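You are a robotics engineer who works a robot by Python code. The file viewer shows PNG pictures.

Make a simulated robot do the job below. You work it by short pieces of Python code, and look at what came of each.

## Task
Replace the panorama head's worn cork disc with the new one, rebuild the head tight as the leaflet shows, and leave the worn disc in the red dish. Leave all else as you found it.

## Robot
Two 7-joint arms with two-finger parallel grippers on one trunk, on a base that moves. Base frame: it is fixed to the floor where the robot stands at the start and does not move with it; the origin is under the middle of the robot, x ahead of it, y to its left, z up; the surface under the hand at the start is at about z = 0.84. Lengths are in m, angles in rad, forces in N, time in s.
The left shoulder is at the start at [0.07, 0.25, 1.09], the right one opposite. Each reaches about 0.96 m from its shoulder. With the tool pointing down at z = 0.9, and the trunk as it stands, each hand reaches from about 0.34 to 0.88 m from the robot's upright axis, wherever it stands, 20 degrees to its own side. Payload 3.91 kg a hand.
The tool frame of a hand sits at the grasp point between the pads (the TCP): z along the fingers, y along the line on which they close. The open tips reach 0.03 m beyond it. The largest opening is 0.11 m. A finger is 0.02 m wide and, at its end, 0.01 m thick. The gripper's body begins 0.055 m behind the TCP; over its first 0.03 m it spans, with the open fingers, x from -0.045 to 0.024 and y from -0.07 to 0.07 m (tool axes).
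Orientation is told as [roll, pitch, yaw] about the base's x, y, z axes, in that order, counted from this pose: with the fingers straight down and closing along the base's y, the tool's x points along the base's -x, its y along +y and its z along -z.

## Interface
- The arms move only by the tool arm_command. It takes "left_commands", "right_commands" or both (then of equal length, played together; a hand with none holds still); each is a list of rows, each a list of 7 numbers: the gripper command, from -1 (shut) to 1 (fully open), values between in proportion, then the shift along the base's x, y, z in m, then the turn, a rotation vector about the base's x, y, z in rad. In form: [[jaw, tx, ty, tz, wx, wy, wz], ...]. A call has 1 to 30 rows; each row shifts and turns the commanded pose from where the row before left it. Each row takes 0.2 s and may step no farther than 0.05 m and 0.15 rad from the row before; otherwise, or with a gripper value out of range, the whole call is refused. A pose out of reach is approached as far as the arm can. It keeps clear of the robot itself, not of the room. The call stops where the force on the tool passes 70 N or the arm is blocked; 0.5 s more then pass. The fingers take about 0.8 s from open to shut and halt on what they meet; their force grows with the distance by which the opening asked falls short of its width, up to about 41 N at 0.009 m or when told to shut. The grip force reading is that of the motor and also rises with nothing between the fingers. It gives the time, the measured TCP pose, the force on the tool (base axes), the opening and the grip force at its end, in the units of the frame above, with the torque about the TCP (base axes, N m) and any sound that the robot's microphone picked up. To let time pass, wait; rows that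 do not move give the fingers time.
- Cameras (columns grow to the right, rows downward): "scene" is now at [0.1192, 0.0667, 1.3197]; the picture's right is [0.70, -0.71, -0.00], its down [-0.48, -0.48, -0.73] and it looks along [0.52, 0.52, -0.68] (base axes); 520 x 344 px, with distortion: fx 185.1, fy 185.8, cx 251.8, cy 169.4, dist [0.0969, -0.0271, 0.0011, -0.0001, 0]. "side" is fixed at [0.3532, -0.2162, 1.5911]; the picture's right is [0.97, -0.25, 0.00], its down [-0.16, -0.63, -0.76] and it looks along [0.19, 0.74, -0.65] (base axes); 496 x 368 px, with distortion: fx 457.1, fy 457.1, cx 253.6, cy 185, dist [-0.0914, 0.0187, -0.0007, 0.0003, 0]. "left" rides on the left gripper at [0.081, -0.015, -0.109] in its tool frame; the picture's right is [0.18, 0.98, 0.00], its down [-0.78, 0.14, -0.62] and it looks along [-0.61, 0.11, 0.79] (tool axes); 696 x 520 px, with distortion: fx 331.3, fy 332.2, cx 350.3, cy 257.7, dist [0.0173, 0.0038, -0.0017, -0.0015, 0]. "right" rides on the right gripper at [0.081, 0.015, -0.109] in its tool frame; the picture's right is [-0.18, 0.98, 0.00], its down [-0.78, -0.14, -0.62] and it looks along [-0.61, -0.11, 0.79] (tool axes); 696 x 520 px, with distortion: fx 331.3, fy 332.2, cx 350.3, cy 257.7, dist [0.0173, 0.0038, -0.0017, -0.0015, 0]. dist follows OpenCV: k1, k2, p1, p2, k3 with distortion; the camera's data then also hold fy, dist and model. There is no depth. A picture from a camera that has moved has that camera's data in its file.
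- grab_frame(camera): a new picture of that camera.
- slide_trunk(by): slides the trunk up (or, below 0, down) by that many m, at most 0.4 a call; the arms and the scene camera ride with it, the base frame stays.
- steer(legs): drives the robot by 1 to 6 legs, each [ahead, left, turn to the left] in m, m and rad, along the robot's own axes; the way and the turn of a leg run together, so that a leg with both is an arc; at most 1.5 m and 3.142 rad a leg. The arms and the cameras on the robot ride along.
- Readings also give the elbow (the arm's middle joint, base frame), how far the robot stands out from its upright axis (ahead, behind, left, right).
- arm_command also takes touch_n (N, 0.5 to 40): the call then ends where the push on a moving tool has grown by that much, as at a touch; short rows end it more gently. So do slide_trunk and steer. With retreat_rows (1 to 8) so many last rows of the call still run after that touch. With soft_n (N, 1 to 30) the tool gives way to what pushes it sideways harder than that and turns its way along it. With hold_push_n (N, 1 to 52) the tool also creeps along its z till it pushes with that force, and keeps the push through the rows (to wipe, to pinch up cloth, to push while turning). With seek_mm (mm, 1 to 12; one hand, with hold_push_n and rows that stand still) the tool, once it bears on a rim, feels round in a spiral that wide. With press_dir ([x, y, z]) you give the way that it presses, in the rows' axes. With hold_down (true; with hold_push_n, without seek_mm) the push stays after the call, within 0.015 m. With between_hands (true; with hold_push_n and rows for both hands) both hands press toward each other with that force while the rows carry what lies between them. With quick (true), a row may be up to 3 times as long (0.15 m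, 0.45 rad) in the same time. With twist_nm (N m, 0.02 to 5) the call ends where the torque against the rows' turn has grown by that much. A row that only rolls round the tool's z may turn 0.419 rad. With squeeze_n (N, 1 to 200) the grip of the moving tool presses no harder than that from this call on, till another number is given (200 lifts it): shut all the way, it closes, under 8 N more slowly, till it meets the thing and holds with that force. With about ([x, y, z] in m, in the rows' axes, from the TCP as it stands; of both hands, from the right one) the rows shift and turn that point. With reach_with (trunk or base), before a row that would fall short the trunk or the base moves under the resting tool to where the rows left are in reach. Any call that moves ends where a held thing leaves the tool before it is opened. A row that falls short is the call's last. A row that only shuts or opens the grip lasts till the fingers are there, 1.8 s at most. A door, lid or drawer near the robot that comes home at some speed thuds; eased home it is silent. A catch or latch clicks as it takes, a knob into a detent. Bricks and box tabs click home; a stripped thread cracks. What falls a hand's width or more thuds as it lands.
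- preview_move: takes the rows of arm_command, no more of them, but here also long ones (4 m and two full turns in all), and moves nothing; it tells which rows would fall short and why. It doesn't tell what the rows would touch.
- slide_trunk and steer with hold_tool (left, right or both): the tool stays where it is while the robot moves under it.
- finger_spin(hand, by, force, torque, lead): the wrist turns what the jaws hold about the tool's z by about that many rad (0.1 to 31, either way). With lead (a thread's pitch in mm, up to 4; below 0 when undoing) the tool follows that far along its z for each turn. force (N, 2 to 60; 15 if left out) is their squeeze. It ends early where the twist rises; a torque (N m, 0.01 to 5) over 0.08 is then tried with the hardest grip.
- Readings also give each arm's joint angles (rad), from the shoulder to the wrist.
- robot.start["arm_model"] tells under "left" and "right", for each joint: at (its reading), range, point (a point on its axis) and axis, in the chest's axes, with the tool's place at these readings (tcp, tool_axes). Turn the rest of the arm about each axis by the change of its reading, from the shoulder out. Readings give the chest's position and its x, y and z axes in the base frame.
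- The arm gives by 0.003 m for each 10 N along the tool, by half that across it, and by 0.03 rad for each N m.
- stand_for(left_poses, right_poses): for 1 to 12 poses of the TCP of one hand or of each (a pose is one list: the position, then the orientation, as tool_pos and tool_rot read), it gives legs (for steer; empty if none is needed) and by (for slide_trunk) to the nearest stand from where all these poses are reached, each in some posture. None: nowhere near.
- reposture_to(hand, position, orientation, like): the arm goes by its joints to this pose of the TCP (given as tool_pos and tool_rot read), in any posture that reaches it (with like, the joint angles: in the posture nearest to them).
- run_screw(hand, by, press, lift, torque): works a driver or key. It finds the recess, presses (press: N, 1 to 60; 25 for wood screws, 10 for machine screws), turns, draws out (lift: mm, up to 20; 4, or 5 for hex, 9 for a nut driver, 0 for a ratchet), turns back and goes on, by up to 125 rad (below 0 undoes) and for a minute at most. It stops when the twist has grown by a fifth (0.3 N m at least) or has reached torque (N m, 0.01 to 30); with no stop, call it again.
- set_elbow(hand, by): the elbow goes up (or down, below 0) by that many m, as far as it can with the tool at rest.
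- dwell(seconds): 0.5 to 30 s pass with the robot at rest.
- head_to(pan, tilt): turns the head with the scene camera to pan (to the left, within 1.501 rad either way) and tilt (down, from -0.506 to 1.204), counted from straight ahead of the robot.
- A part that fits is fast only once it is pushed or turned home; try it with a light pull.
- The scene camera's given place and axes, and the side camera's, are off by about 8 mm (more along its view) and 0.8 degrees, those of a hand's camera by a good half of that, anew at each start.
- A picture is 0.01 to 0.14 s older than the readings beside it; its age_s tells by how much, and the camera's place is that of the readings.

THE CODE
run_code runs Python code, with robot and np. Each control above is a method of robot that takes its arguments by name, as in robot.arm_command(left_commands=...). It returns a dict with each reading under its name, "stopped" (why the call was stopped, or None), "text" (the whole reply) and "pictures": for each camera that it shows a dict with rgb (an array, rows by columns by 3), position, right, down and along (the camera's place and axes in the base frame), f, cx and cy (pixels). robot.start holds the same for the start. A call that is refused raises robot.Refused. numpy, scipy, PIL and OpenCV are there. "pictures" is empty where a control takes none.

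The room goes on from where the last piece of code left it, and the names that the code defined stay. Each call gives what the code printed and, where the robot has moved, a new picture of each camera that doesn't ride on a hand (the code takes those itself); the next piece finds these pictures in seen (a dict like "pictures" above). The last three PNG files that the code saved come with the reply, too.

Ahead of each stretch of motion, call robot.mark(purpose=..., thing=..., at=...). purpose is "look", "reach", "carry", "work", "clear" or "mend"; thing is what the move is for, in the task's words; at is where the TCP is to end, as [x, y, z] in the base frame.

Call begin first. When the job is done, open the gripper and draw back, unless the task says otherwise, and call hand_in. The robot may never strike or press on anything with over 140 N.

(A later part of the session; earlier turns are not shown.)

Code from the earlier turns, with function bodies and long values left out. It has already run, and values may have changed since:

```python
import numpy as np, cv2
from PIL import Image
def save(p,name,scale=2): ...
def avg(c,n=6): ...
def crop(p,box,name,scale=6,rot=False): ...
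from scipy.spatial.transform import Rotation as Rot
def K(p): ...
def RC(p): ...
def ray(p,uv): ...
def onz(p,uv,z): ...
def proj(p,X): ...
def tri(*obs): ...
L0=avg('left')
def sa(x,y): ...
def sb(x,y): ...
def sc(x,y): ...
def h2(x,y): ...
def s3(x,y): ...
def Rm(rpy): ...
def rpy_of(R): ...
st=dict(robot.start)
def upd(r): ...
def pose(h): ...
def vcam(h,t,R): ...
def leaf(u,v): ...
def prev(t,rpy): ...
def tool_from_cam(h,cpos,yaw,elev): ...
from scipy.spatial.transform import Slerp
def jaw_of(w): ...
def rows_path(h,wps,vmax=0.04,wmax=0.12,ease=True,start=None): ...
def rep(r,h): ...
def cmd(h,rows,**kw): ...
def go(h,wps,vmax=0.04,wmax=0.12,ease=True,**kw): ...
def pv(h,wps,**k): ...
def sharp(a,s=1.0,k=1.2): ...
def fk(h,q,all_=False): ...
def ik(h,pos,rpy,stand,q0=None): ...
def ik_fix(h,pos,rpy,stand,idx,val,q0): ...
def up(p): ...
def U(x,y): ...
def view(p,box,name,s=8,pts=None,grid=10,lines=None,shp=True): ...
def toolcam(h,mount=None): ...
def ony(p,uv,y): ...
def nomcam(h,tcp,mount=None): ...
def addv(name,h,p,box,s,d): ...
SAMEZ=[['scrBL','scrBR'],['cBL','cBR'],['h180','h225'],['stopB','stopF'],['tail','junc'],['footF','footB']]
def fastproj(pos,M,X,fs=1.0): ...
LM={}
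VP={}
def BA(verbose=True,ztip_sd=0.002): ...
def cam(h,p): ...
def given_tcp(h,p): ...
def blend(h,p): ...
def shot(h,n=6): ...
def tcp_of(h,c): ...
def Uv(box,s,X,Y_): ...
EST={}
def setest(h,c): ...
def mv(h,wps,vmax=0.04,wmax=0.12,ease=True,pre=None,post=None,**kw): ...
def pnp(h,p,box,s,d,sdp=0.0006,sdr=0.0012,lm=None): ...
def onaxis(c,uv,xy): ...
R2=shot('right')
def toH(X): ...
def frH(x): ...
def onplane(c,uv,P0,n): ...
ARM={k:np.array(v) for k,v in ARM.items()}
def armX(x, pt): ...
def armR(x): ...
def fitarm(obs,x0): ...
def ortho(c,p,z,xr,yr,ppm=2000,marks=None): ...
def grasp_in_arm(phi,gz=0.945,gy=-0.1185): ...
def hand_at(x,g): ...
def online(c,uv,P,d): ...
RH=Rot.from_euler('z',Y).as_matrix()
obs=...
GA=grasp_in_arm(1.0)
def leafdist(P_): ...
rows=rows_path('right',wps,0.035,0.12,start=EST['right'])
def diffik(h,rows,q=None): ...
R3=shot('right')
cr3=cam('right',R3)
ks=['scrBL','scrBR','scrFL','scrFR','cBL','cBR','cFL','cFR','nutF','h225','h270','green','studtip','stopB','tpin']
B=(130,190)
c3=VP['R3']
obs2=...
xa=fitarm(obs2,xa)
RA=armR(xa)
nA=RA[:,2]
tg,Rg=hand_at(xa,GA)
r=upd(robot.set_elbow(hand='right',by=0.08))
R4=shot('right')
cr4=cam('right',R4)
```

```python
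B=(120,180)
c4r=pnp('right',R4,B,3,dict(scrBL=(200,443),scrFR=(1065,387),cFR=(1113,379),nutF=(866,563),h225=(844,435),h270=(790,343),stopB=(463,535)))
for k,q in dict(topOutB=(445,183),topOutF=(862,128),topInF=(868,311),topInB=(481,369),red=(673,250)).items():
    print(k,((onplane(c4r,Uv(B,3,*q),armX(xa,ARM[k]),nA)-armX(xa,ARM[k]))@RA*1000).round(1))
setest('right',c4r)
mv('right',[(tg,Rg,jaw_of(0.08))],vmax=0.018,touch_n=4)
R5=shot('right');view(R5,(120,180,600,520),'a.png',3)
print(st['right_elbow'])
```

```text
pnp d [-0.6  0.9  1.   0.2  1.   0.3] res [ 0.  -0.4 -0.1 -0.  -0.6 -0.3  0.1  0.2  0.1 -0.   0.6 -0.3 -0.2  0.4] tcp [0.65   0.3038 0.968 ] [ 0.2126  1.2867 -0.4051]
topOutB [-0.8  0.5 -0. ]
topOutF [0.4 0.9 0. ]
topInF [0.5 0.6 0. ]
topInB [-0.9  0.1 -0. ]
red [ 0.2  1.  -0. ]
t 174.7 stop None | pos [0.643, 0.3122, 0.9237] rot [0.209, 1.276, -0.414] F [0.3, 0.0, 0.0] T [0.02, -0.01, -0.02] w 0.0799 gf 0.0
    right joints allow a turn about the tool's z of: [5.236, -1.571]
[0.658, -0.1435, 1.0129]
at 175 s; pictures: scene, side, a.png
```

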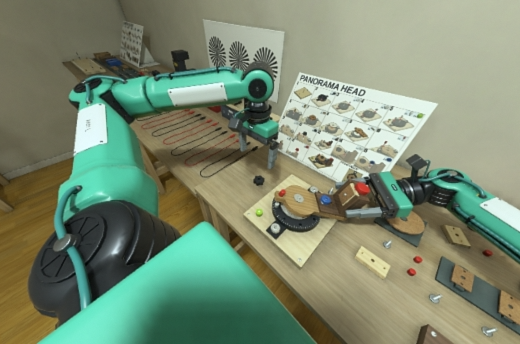

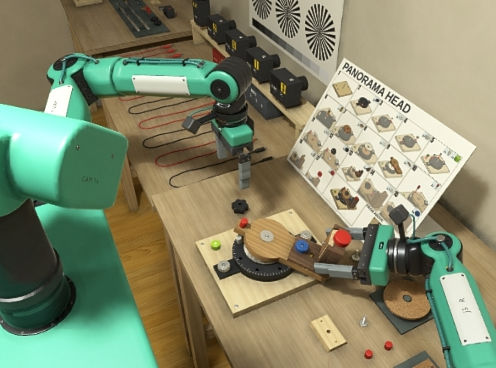

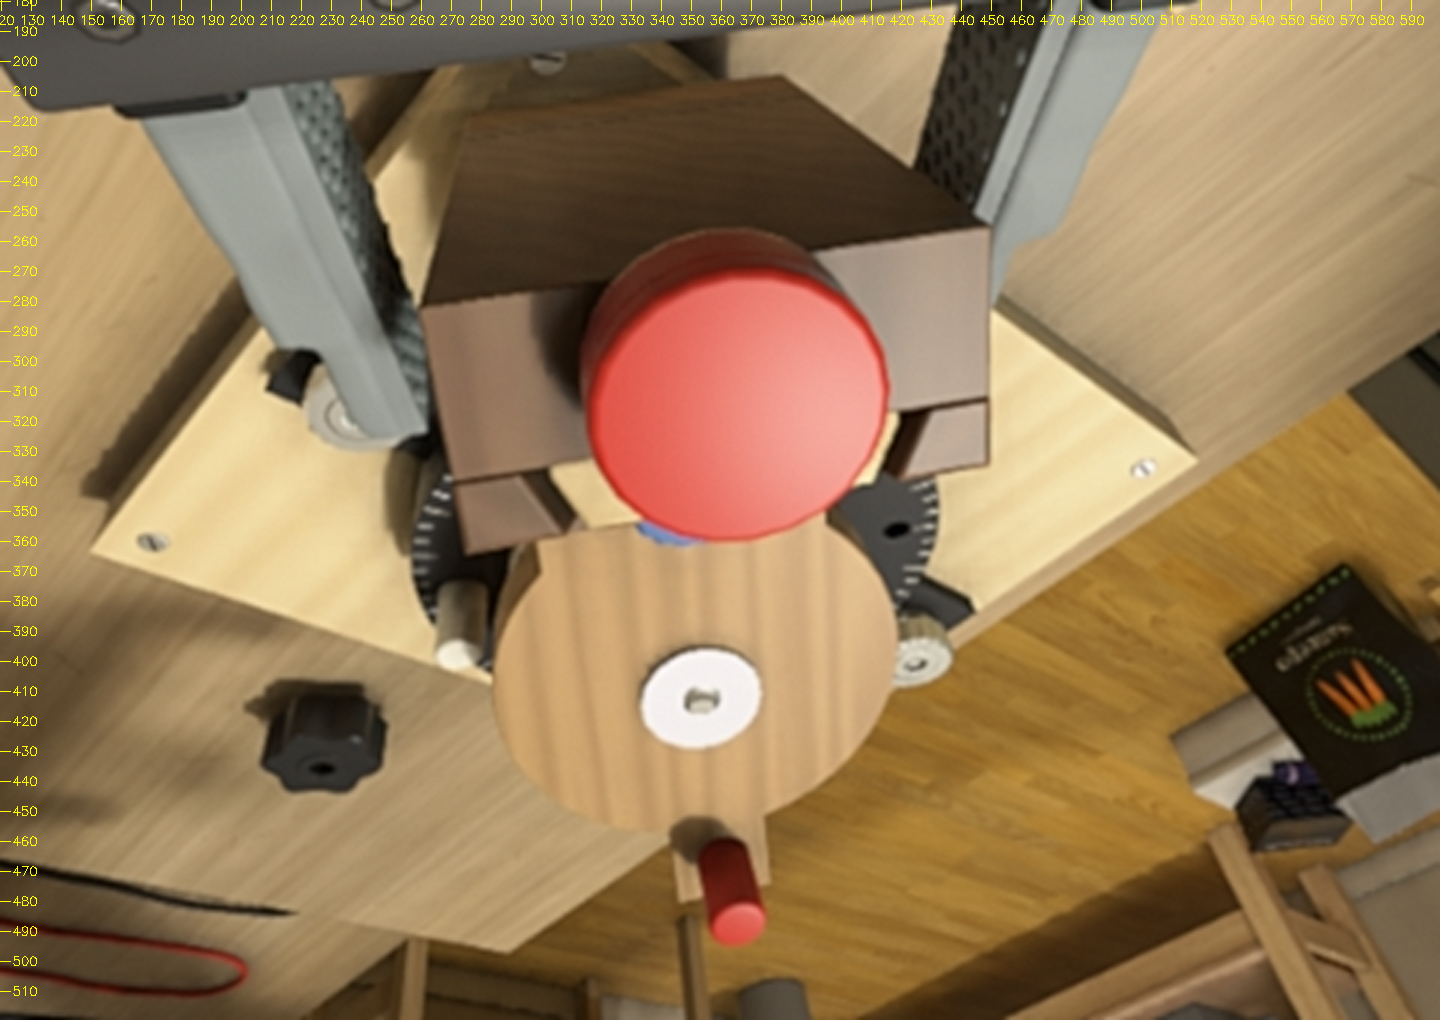

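```python
cmd('right',[[-1,0,0,0,0,0,0]]+[[-1,0,0,0,0,0,0]]*2,squeeze_n=200)
R6=shot('right',10);view(R6,(120,180,600,520),'a.png',3)
L14=shot('left',8);view(L14,(490,300,696,520),'b.png',5)
```

```text
t 175.7 stop None | pos [0.6431, 0.3118, 0.9237] rot [0.211, 1.276, -0.404] F [-0.9, -0.7, -0.6] T [-0.06, 0.04, 0.04] w 0.0638 gf 40.8
    right joints allow a turn about the tool's z of: [5.236, -1.571]
at 176 s; pictures: scene, side, a.png, b.png
```

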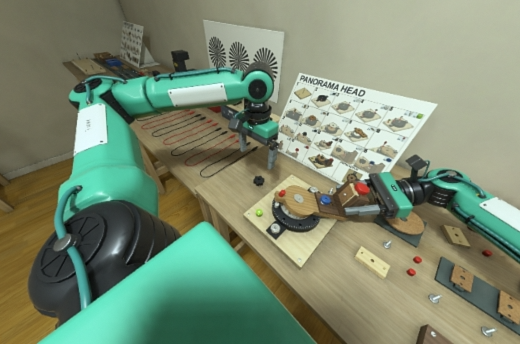

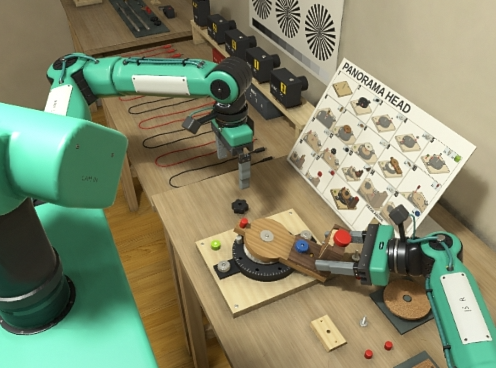

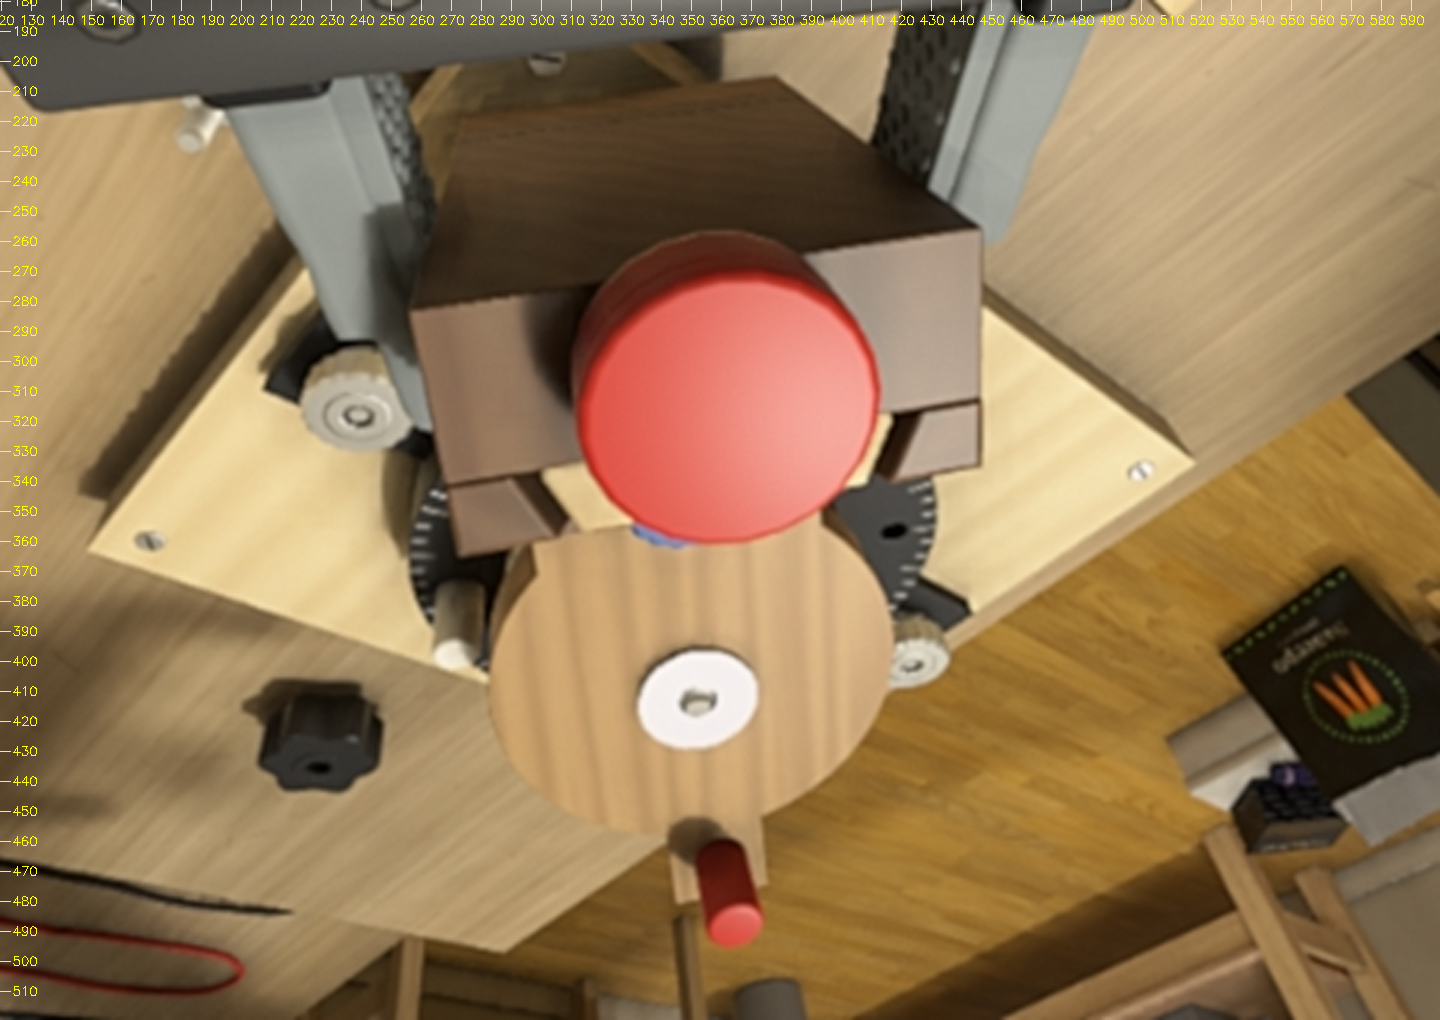

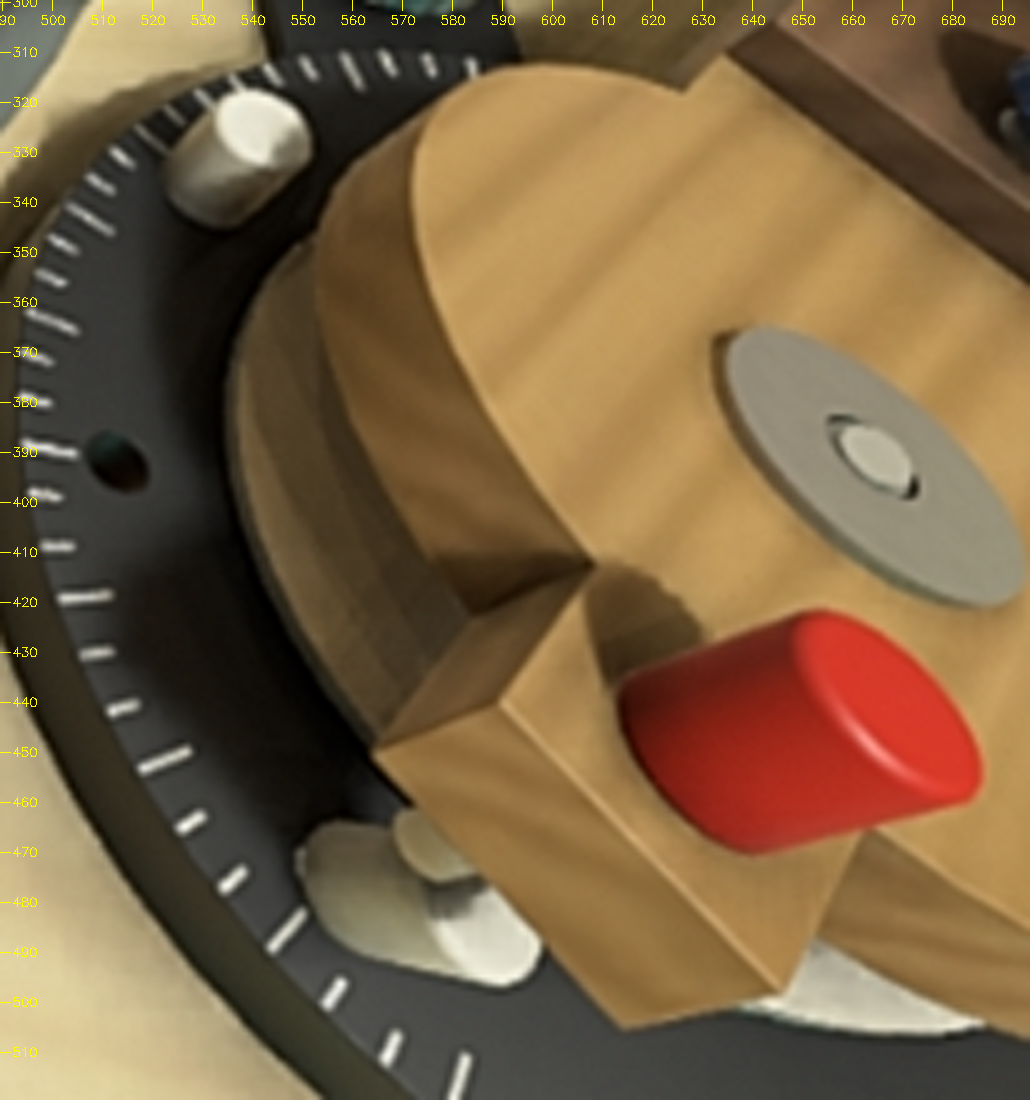

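```python
B=(120,180)
c6r=pnp('right',R6,B,3,dict(scrBL=(150,540),cBL=(89,549),scrFR=(1141,470),cFR=(1194,461),nutF=(912,663),nutB=(358,414),h225=(894,530),stopB=(456,655)))
setest('right',c6r)
c14=pnp('left',L14,(490,300),5,dict(stopB=(262,129),h90=(117,463)),lm={**LM,'h90':frH([0,.0578,LM['h180'][2]])})
ob=[(c6r,k,Uv(B,3,*q),1) for k,q in dict(topOutB=(411,311),topOutF=(981,228),topInF=(981,465),topInB=(458,557),endBotF=(776,76),endBotB=(462,122),juncB=(537,573),tail=(767,884),tailB=(677,903)).items()]
ob+=[(c14,k,Uv((490,300),5,*q),1) for k,q in dict(tail=(783,992),tailB=(500,702),tailbot=(622,1029),tailbotB=(372,752),tailjB=(596,564),juncB=(684,92)).items()]
xa=fitarm(ob,xa)
def set_inhand(x):
    global INH
    t,R=EST['right'];INH=(armR(x).T@(t-armX(x,(0,0,.8857))),armR(x).T@R)
def hand_for(hb,yaw,tilt=0,roll=0):
    R=armR([0,0,0,yaw,tilt,roll]);return frH(hb)+R@INH[0],R@INH[1]
set_inhand(xa);print(INH)
hb0=toH(armX(xa,(0,0,.8857)));print(hb0)
key=np.array([[*hb0,*xa[3:]],[.0005,0,hb0[2]+.0008,.58,.27,-.04],[0,0,.9005,.52,.13,0],[0,0,.902,.52,0,0]])
wps=[]
for a,b in zip(key[:-1],key[1:]):
    for s in (1/3,2/3,1): v=a+(b-a)*s;wps.append((*hand_for(v[:3],*v[3:]),-1))
robot.mark(purpose='mend',thing='arm with bracket',at=list(map(float,wps[-1][0])))
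mv('right',wps,vmax=0.006,wmax=0.05,touch_n=10)
R7=shot('right');view(R7,(120,180,600,520),'a.png',3)
L15=shot('left',8);view(L15,(490,280,696,520),'b.png',5)
```

```text
pnp d [ 0.6  0.   2.1 -0.9  1.5  0.5] res [-0.6 -0.   0.6  0.1  0.   0.3 -1.1  0.1  0.1 -0.6  0.1 -1.   0.2 -0.3  0.5  1.1] tcp [0.6433 0.3116 0.9264] [ 0.2088  1.277  -0.4062]
pnp d [ 0.4 -0.7  0.5 -0.5 -0.3  0. ] res [-0.1 -0.  -0.1  0.1] tcp [0.4966 0.5542 0.9909] [-0.0023  0.001   0.2019]
arm [ 0.0017 -0.0016  0.0128  0.761   0.2874 -0.0575]
{'topOutB': [1.4, -0.4], 'topOutF': [-1.1, 0.2], 'topInF': [-0.8, 0.1], 'topInB': [0.2, 0.7], 'endBotF': [0.4, -0.3], 'endBotB': [-0.1, 1.6], 'juncB': [0.7, -0.1], 'tail': [-0.2, -1.0], 'tailB': [-0.1, 0.2], 'tailbot': [0.7, -0.1], 'tailbotB': [0.6, -0.2], 'tailjB': [-0.3, -0.3]}
(array([ 0.0002, -0.1266,  0.0662]), array([[-0.0024,  1.    ,  0.0011],
       [ 0.544 ,  0.0003,  0.8391],
       [ 0.8391,  0.0026, -0.544 ]]))
[0.0004 0.0004 0.8988]
t 179.1 stop None | pos [0.6119, 0.2989, 0.9671] rot [0.005, 0.996, -0.847] F [0.6, -0.3, -2.9] T [-0.16, -0.12, 0.0] w 0.0638 gf 40.4
    right joints allow a turn about the tool's z of: [5.061, -2.094]
at 179 s; pictures: scene, side, a.png, b.png
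```

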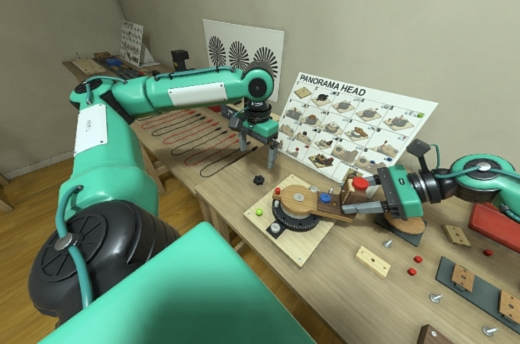

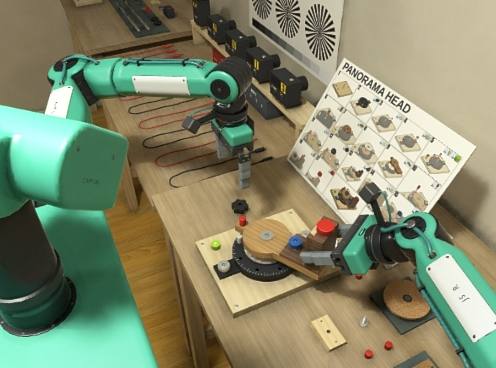

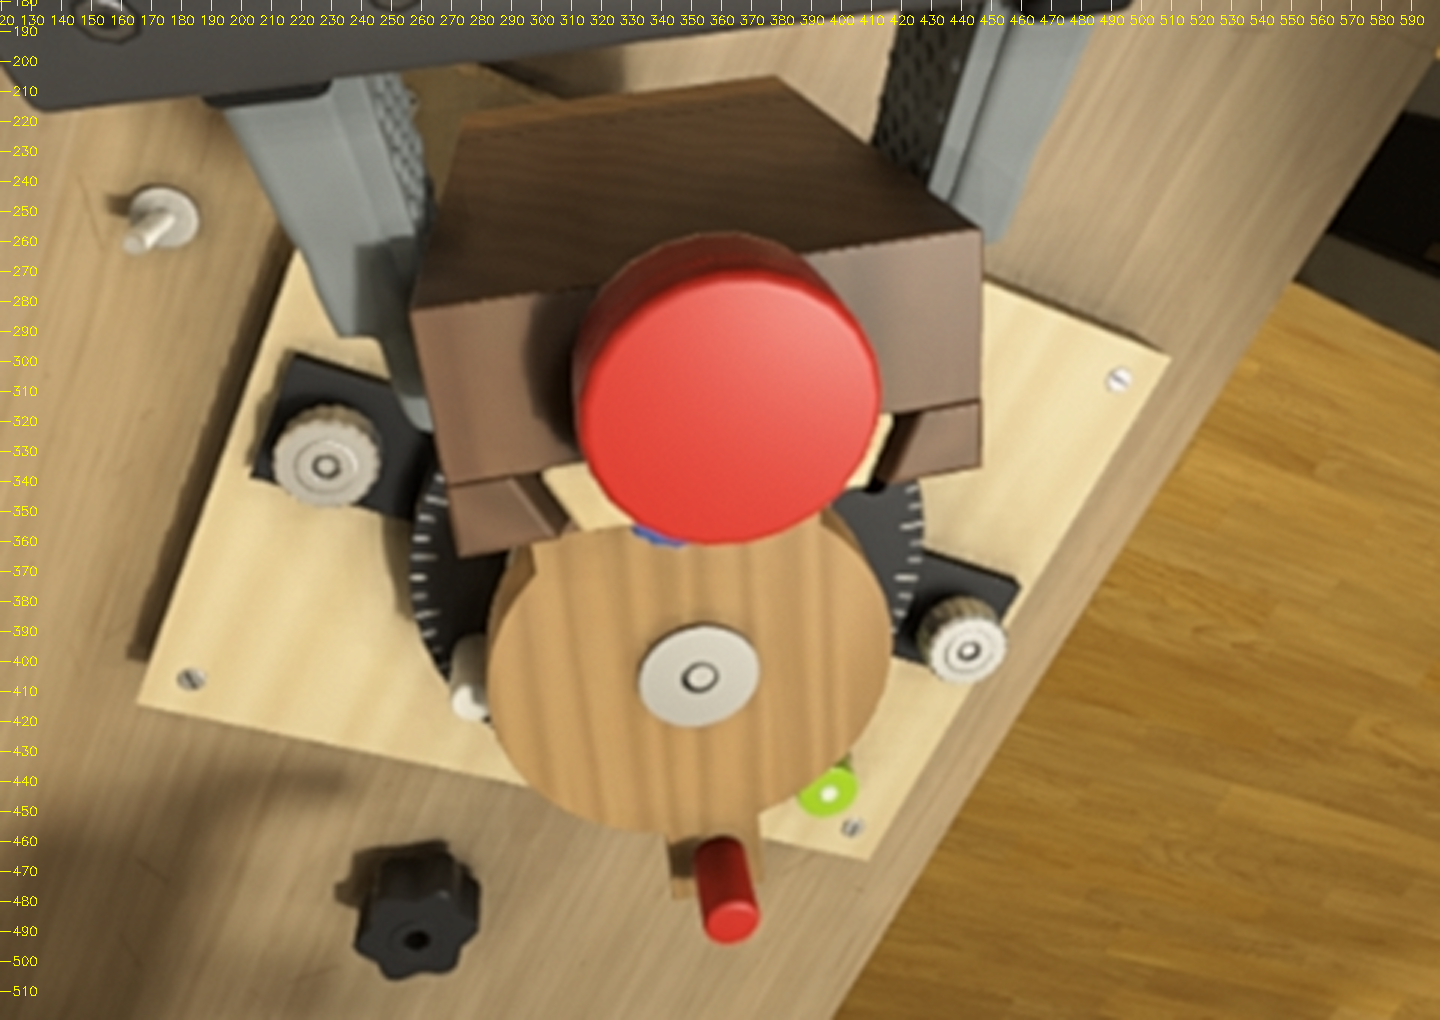

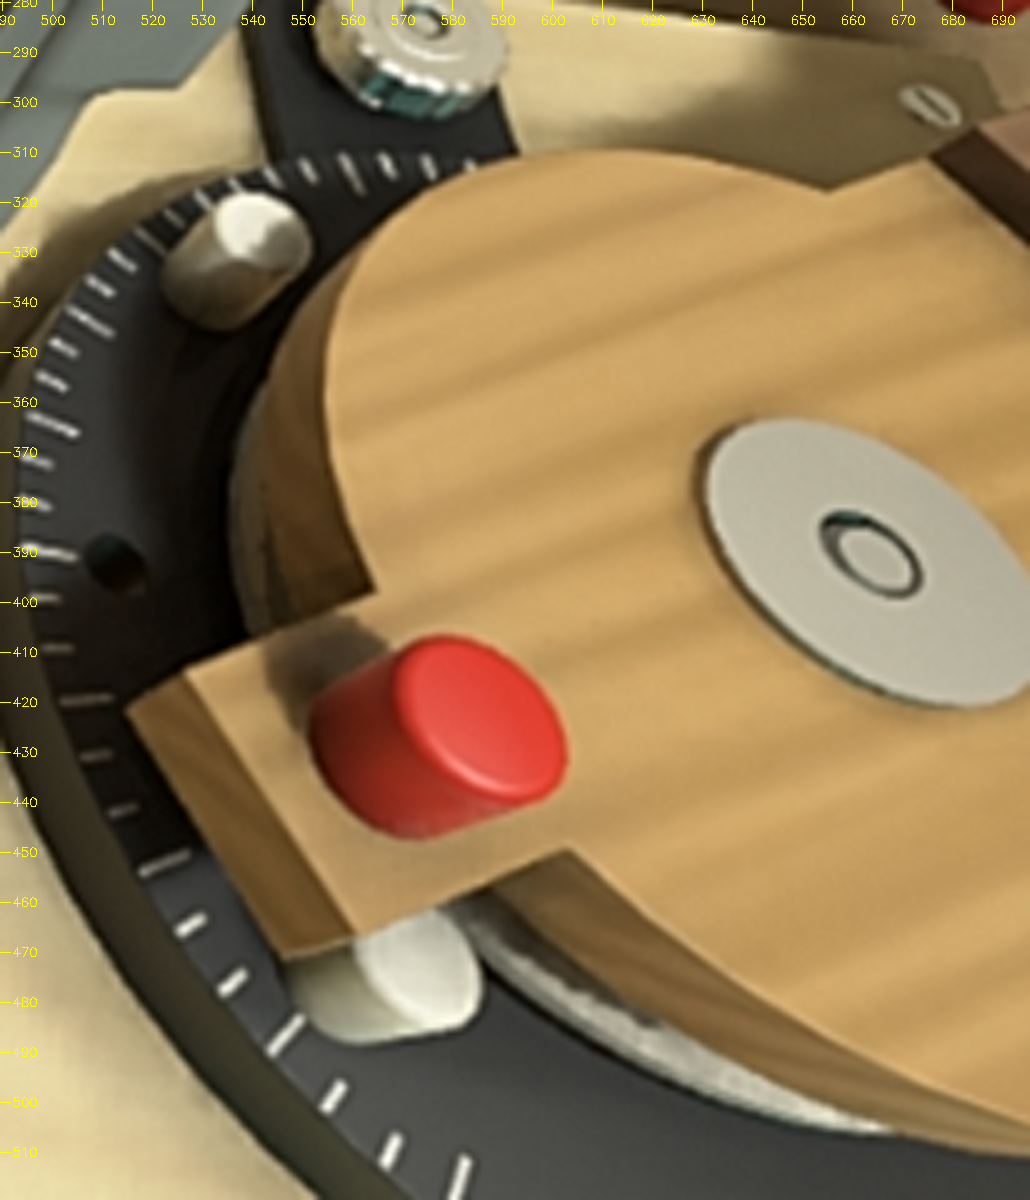

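```python
circ=lambda c,r,n=48:np.array([np.array(c)+[r*np.cos(a),r*np.sin(a),0] for a in np.linspace(0,2*np.pi,n+1)])
view(L15,(510,300,620,510),'a.png',7,lines=[proj(c14,circ(LM[k],.0057)) for k in('stopF','stopB')]+[proj(c14,circ([*LM[k][:2],LM['h180'][2]],.0057)) for k in('stopF','stopB')])
B=(120,180)
c7r=pnp('right',R7,B,3,dict(scrBL=(191,679),cBL=(137,702),scrFR=(1118,379),cFR=(1171,357),nutF=(968,650),nutB=(326,466),green=(829,793),scrFL=(852,827),cFL=(868,859)))
setest('right',c7r)
ob=[(c7r,k,Uv(B,3,*q),1) for k,q in dict(topOutB=(411,311),topOutF=(981,229),topInF=(981,465),topInB=(458,557),endBotF=(776,76),endBotB=(462,119),juncB=(535,571),tail=(763,881),tailB=(673,899)).items()]
ob+=[(c14,k,Uv((490,280),5,*q),1) for k,q in dict(tail=(357,933),tailB=(187,668),tailbot=(286,960),tailbotB=(125,710),tailj=(567,848),tailjB=(376,592),juncB=(828,190),footB=(977,127)).items()]
xb=fitarm(ob,np.array([0,0,.016,.52,0,0]));set_inhand(xb);print(INH,toH(armX(xb,(0,0,.8857))))
```

```text
pnp d [-0.3 -0.2  1.1 -0.5  0.9  0.5] res [-0.4  0.2  0.4  0.2 -0.1 -0.  -0.1  0.2 -0.1 -0.4  0.3 -0.4  0.2  0.1 -0.4  0.2 -0.1 -0.1] tcp [0.6116 0.2988 0.9671] [ 0.0056  0.9954 -0.8455]
arm [ 0.0002  0.0017  0.0145  0.5142 -0.0046 -0.0007]
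{'topOutB': [1.3, -0.4], 'topOutF': [-1.2, 0.1], 'topInF': [-0.5, -0.0], 'topInB': [0.3, 0.9], 'endBotF': [0.4, 0.1], 'endBotB': [0.0, 1.3], 'juncB': [0.3, -0.8], 'tail': [-0.5, -1.0], 'tailB': [0.1, -0.7], 'tailbot': [1.3, 0.4], 'tailbotB': [0.0, 0.3], 'tailj': [0.6, 0.4], 'tailjB': [-0.3, -0.3], 'footB': [-0.0, 0.3]}
(array([ 0.0002, -0.1266,  0.0663]), array([[-0.0033,  1.    , -0.0009],
       [ 0.5403,  0.0026,  0.8415],
       [ 0.8415,  0.0023, -0.5403]])) [0.0002 0.0017 0.9002]
at 179 s; pictures: a.png
```

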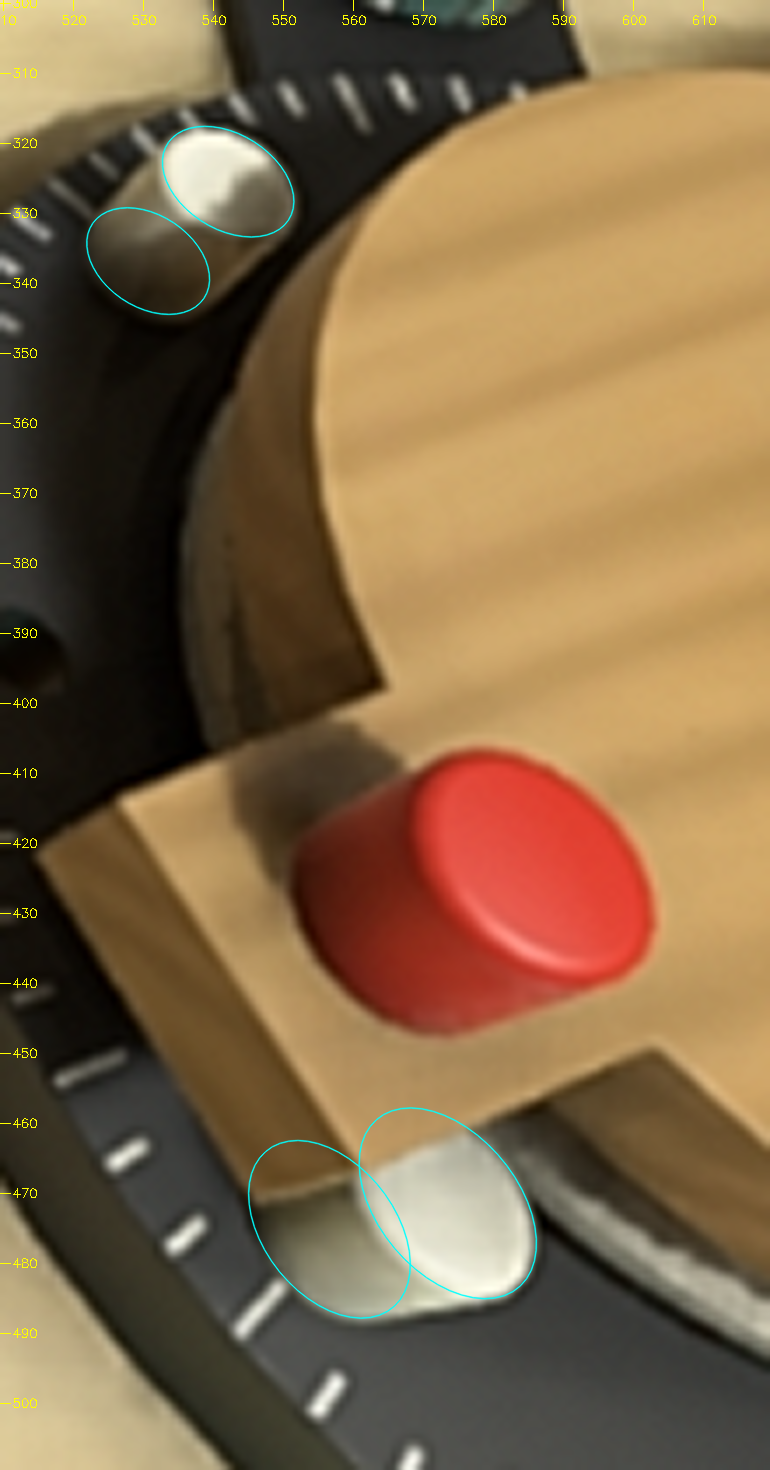

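```python
PARK=np.array([-0.101,-0.174]);PYAW=0.58
wps=[(*hand_for([0,0.001,.915],.52),-1),(*hand_for([0,0,.94],.52),-1),(*hand_for([-0.02,-0.035,.948],.53),-1),(*hand_for([-0.09,-0.155,.93],.57),-1),(*hand_for([*PARK,.90],PYAW),-1),(*hand_for([*PARK,.868],PYAW),-1)]
robot.mark(purpose='carry',thing='arm with bracket',at=list(map(float,hand_for([*PARK,.841],PYAW)[0])))
r1=rows_path('right',wps[:2],0.008,0.05,start=EST['right'])
r2=rows_path('right',wps[2:],0.02,0.05,start=wps[1][:2])
print(len(r1),len(r2),diffik('right',r1+r2)[-1])
cmd('right',r1+r2);print(st['right_elbow'],st['right_joint angles'])
R8=shot('right');crop(R8,(0,0,696,520),'a.png',2,True)
L16=shot('left',12);view(L16,(490,280,696,520),'b.png',6)
crop(avg('scene'),(240,160,440,320),'c.png',6)
```

```text
6 14 (array([ 1.62,  0.86, -1.77,  2.09, -0.65,  0.95, -1.34]), array([ 0.592, -0.364,  1.097]))
t 183.7 stop None | pos [0.5547, 0.1088, 0.9336] rot [0.007, 0.999, -0.78] F [0.4, -0.8, -3.0] T [-0.12, -0.15, 0.03] w 0.0638 gf 40.7
    right joints allow a turn about the tool's z of: [5.061, -1.92]
[0.5892, -0.3601, 1.0968] [1.604, 0.867, -1.768, 2.082, -0.661, 0.948, -1.346]
at 184 s; pictures: scene, side, a.png, b.png, c.png
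```

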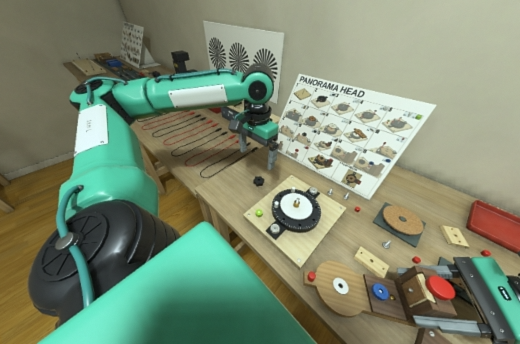

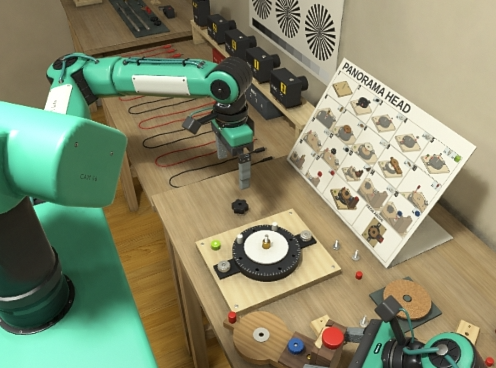

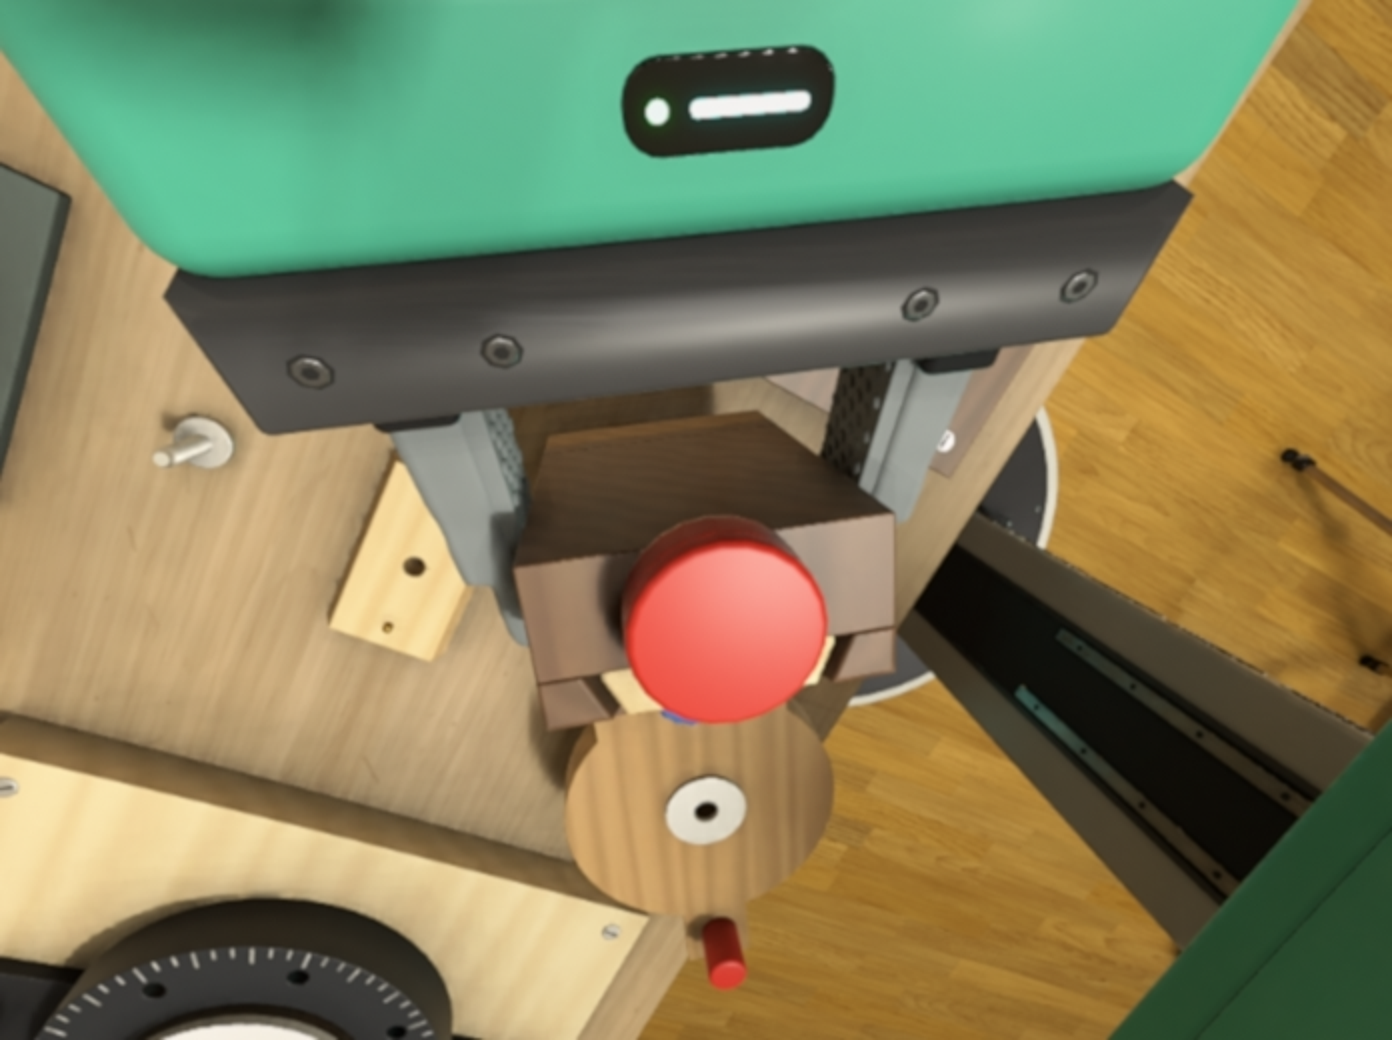

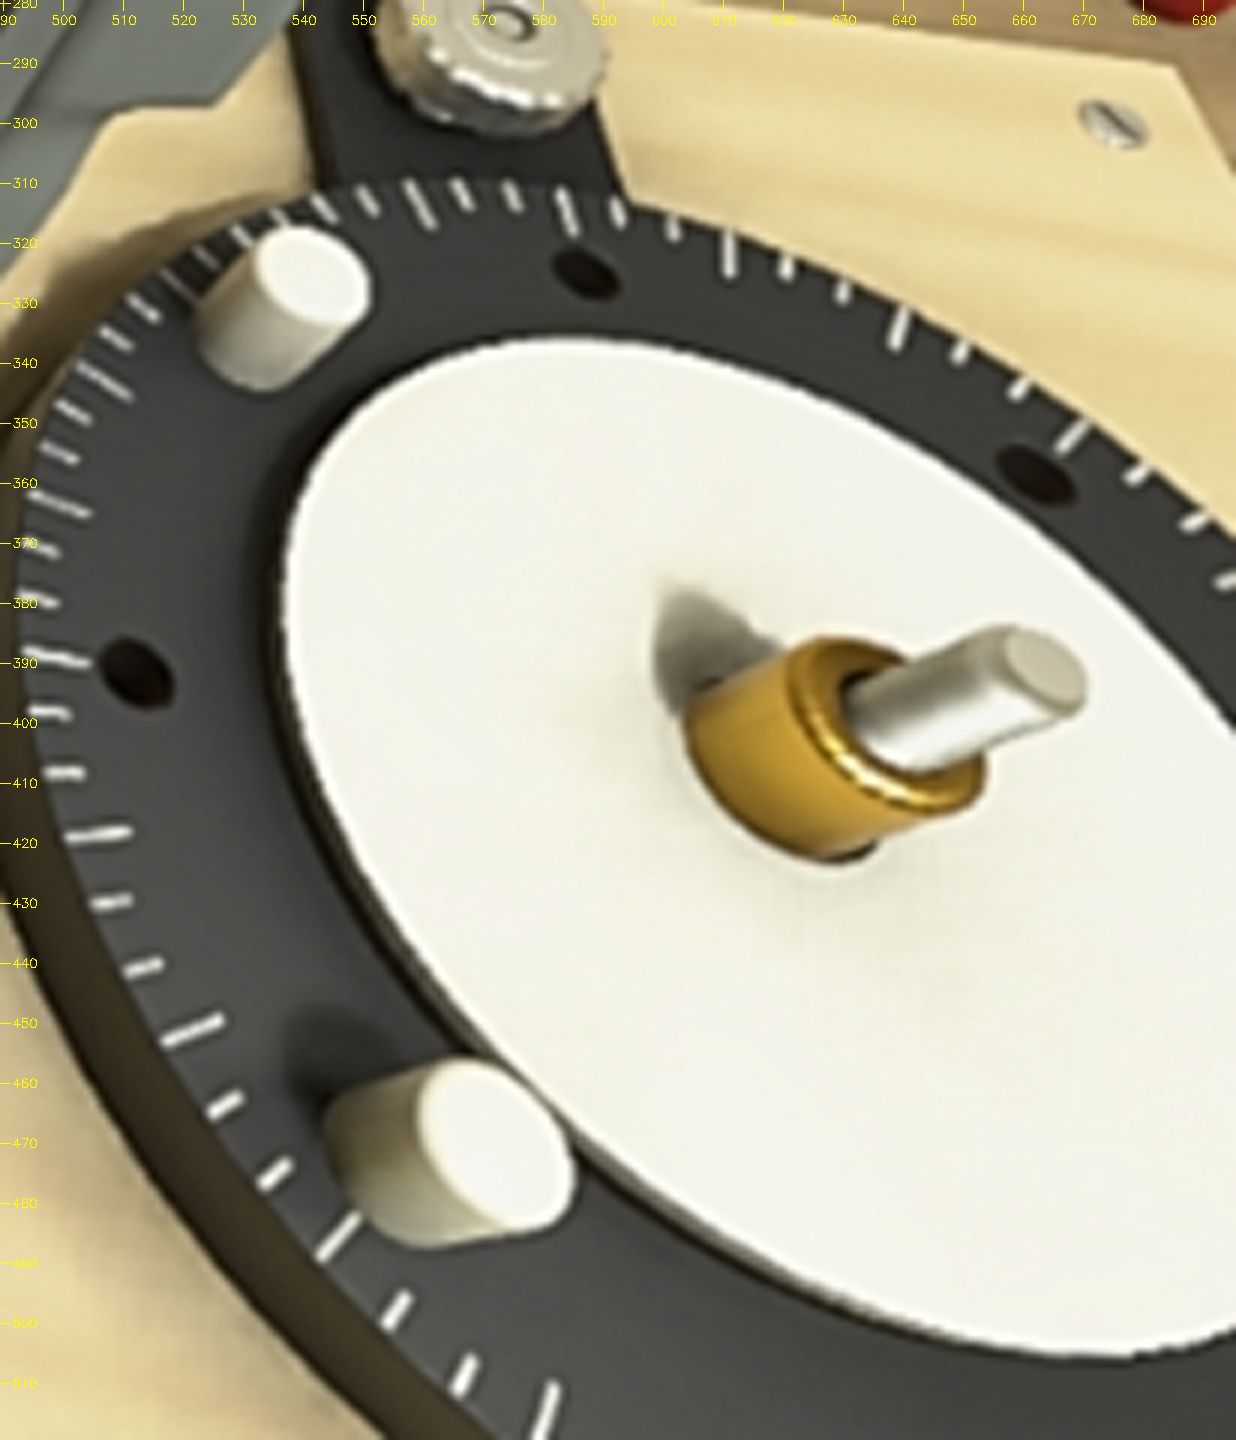

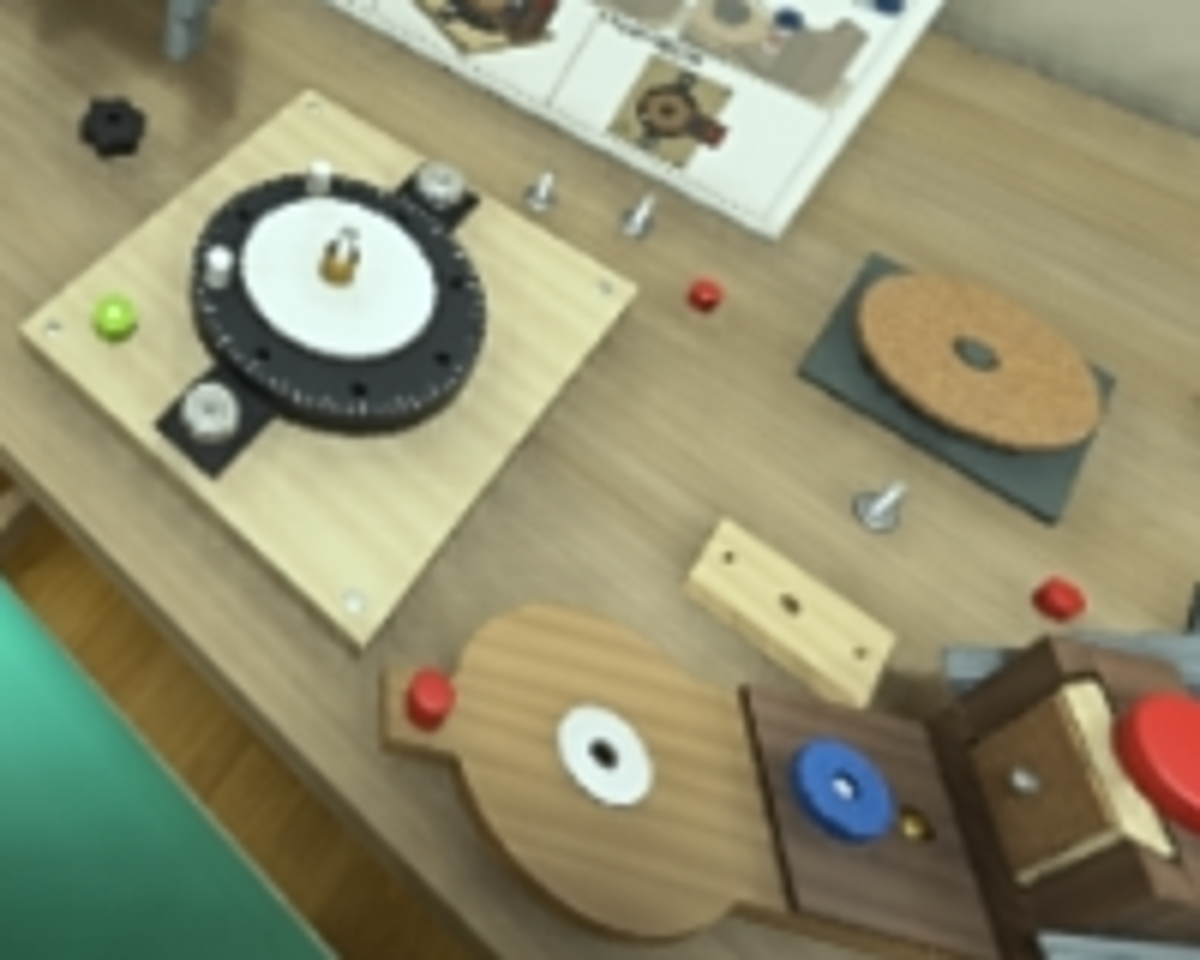

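```python
c8r=pnp('right',R8,(0,0),2,dict(scrFR=(611,932),cFR=(652,916),h270=(298,976),h225=(398,1031)))
setest('right',c8r)
def arm_from_hand():
    t,R=EST['right'];Ra=R@INH[1].T;hb=t-Ra@INH[0];return toH(hb),Rot.from_matrix(RH.T@Ra).as_euler('xyz'),Ra
hb,eu,Ra=arm_from_hand();print(hb,eu)
a_=np.linspace(-0.84,1.32,14);b_=np.linspace(1.82,3.98,14)
FOOT=np.vstack([[[.032,-.134]],.048*np.c_[np.cos(a_),np.sin(a_)],[[.012,.07],[-.012,.07]],.048*np.c_[np.cos(b_),np.sin(b_)],[[-.032,-.134],[.032,-.134]]])
fp=FOOT@(RH.T@Ra)[:2,:2].T+hb[:2]
Image.fromarray(np.hstack([ortho(cam('right',R2),R2,0.842,(-.2,.12),(-.38,-.05),2300,[fp]),ortho(c8r,R8,0.842,(-.2,.12),(-.38,-.05),2300,[fp])])).save('a.png')
```

```text
pnp d [-0.5  2.5  0.6  1.2  0.3 -0.5] res [-0.2  0.2  1.4 -0.5 -0.8 -0.2  0.1 -0.2] tcp [0.5545 0.111  0.9338] [ 0.0076  0.9996 -0.7804]
[-0.1006 -0.1745  0.8675] [-0.0004 -0.0018  0.5776]
at 184 s; pictures: a.png
```

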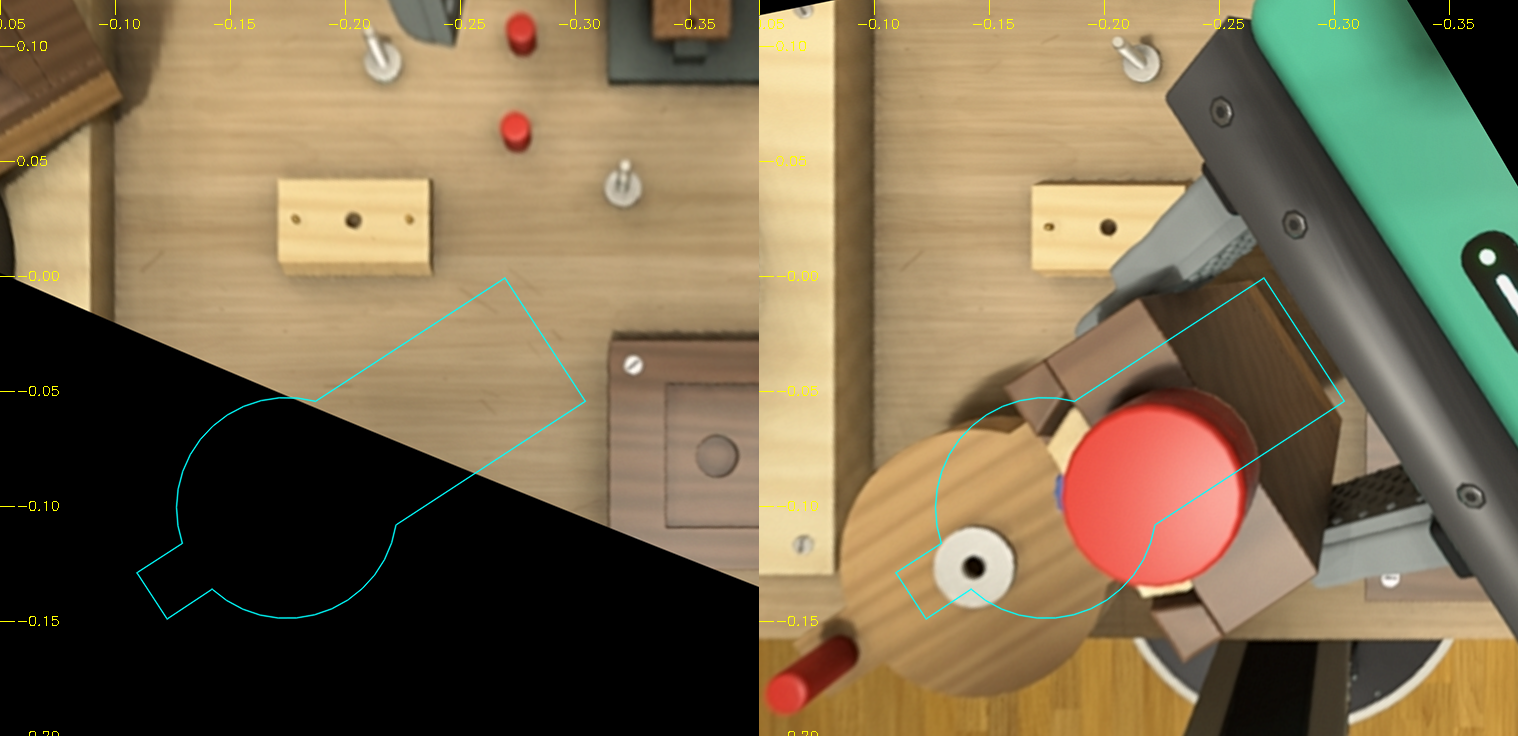

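```python
r=cmd('right',[[-1,0,0.0002,-0.003,0,0,0]]*6+[[-1,0,0,-0.0015,0,0,0]]*9,touch_n=3.5)
R9=shot('right');EST['right']=R9['tcp'];print(arm_from_hand()[:2])
crop(avg('scene'),(280,230,450,344),'a.png',8)
view(R9,(120,180,600,520),'b.png',3)
```

```text
t 187.3 stop stopped in row 15 (right hand): the force on the tool changed by as much as was asked; the commanded pose now lies on the row's line, as far along as the tool got | pos [0.5545, 0.1117, 0.9049] rot [0.014, 1.004, -0.777] F [-0.4, -0.5, -0.4] T [0.07, -0.11, 0.03] w 0.0638 gf 40.7
    right joints allow a turn about the tool's z of: [5.061, -1.92] / stopped in row 15 (right hand): the force on the tool changed by as much as was asked; the commanded pose now lies on the row's line, as far along as the tool got
(array([-0.1001, -0.1741,  0.8377]), array([ 0.0042, -0.0048,  0.5774]))
at 187 s; pictures: scene, side, a.png, b.png
```

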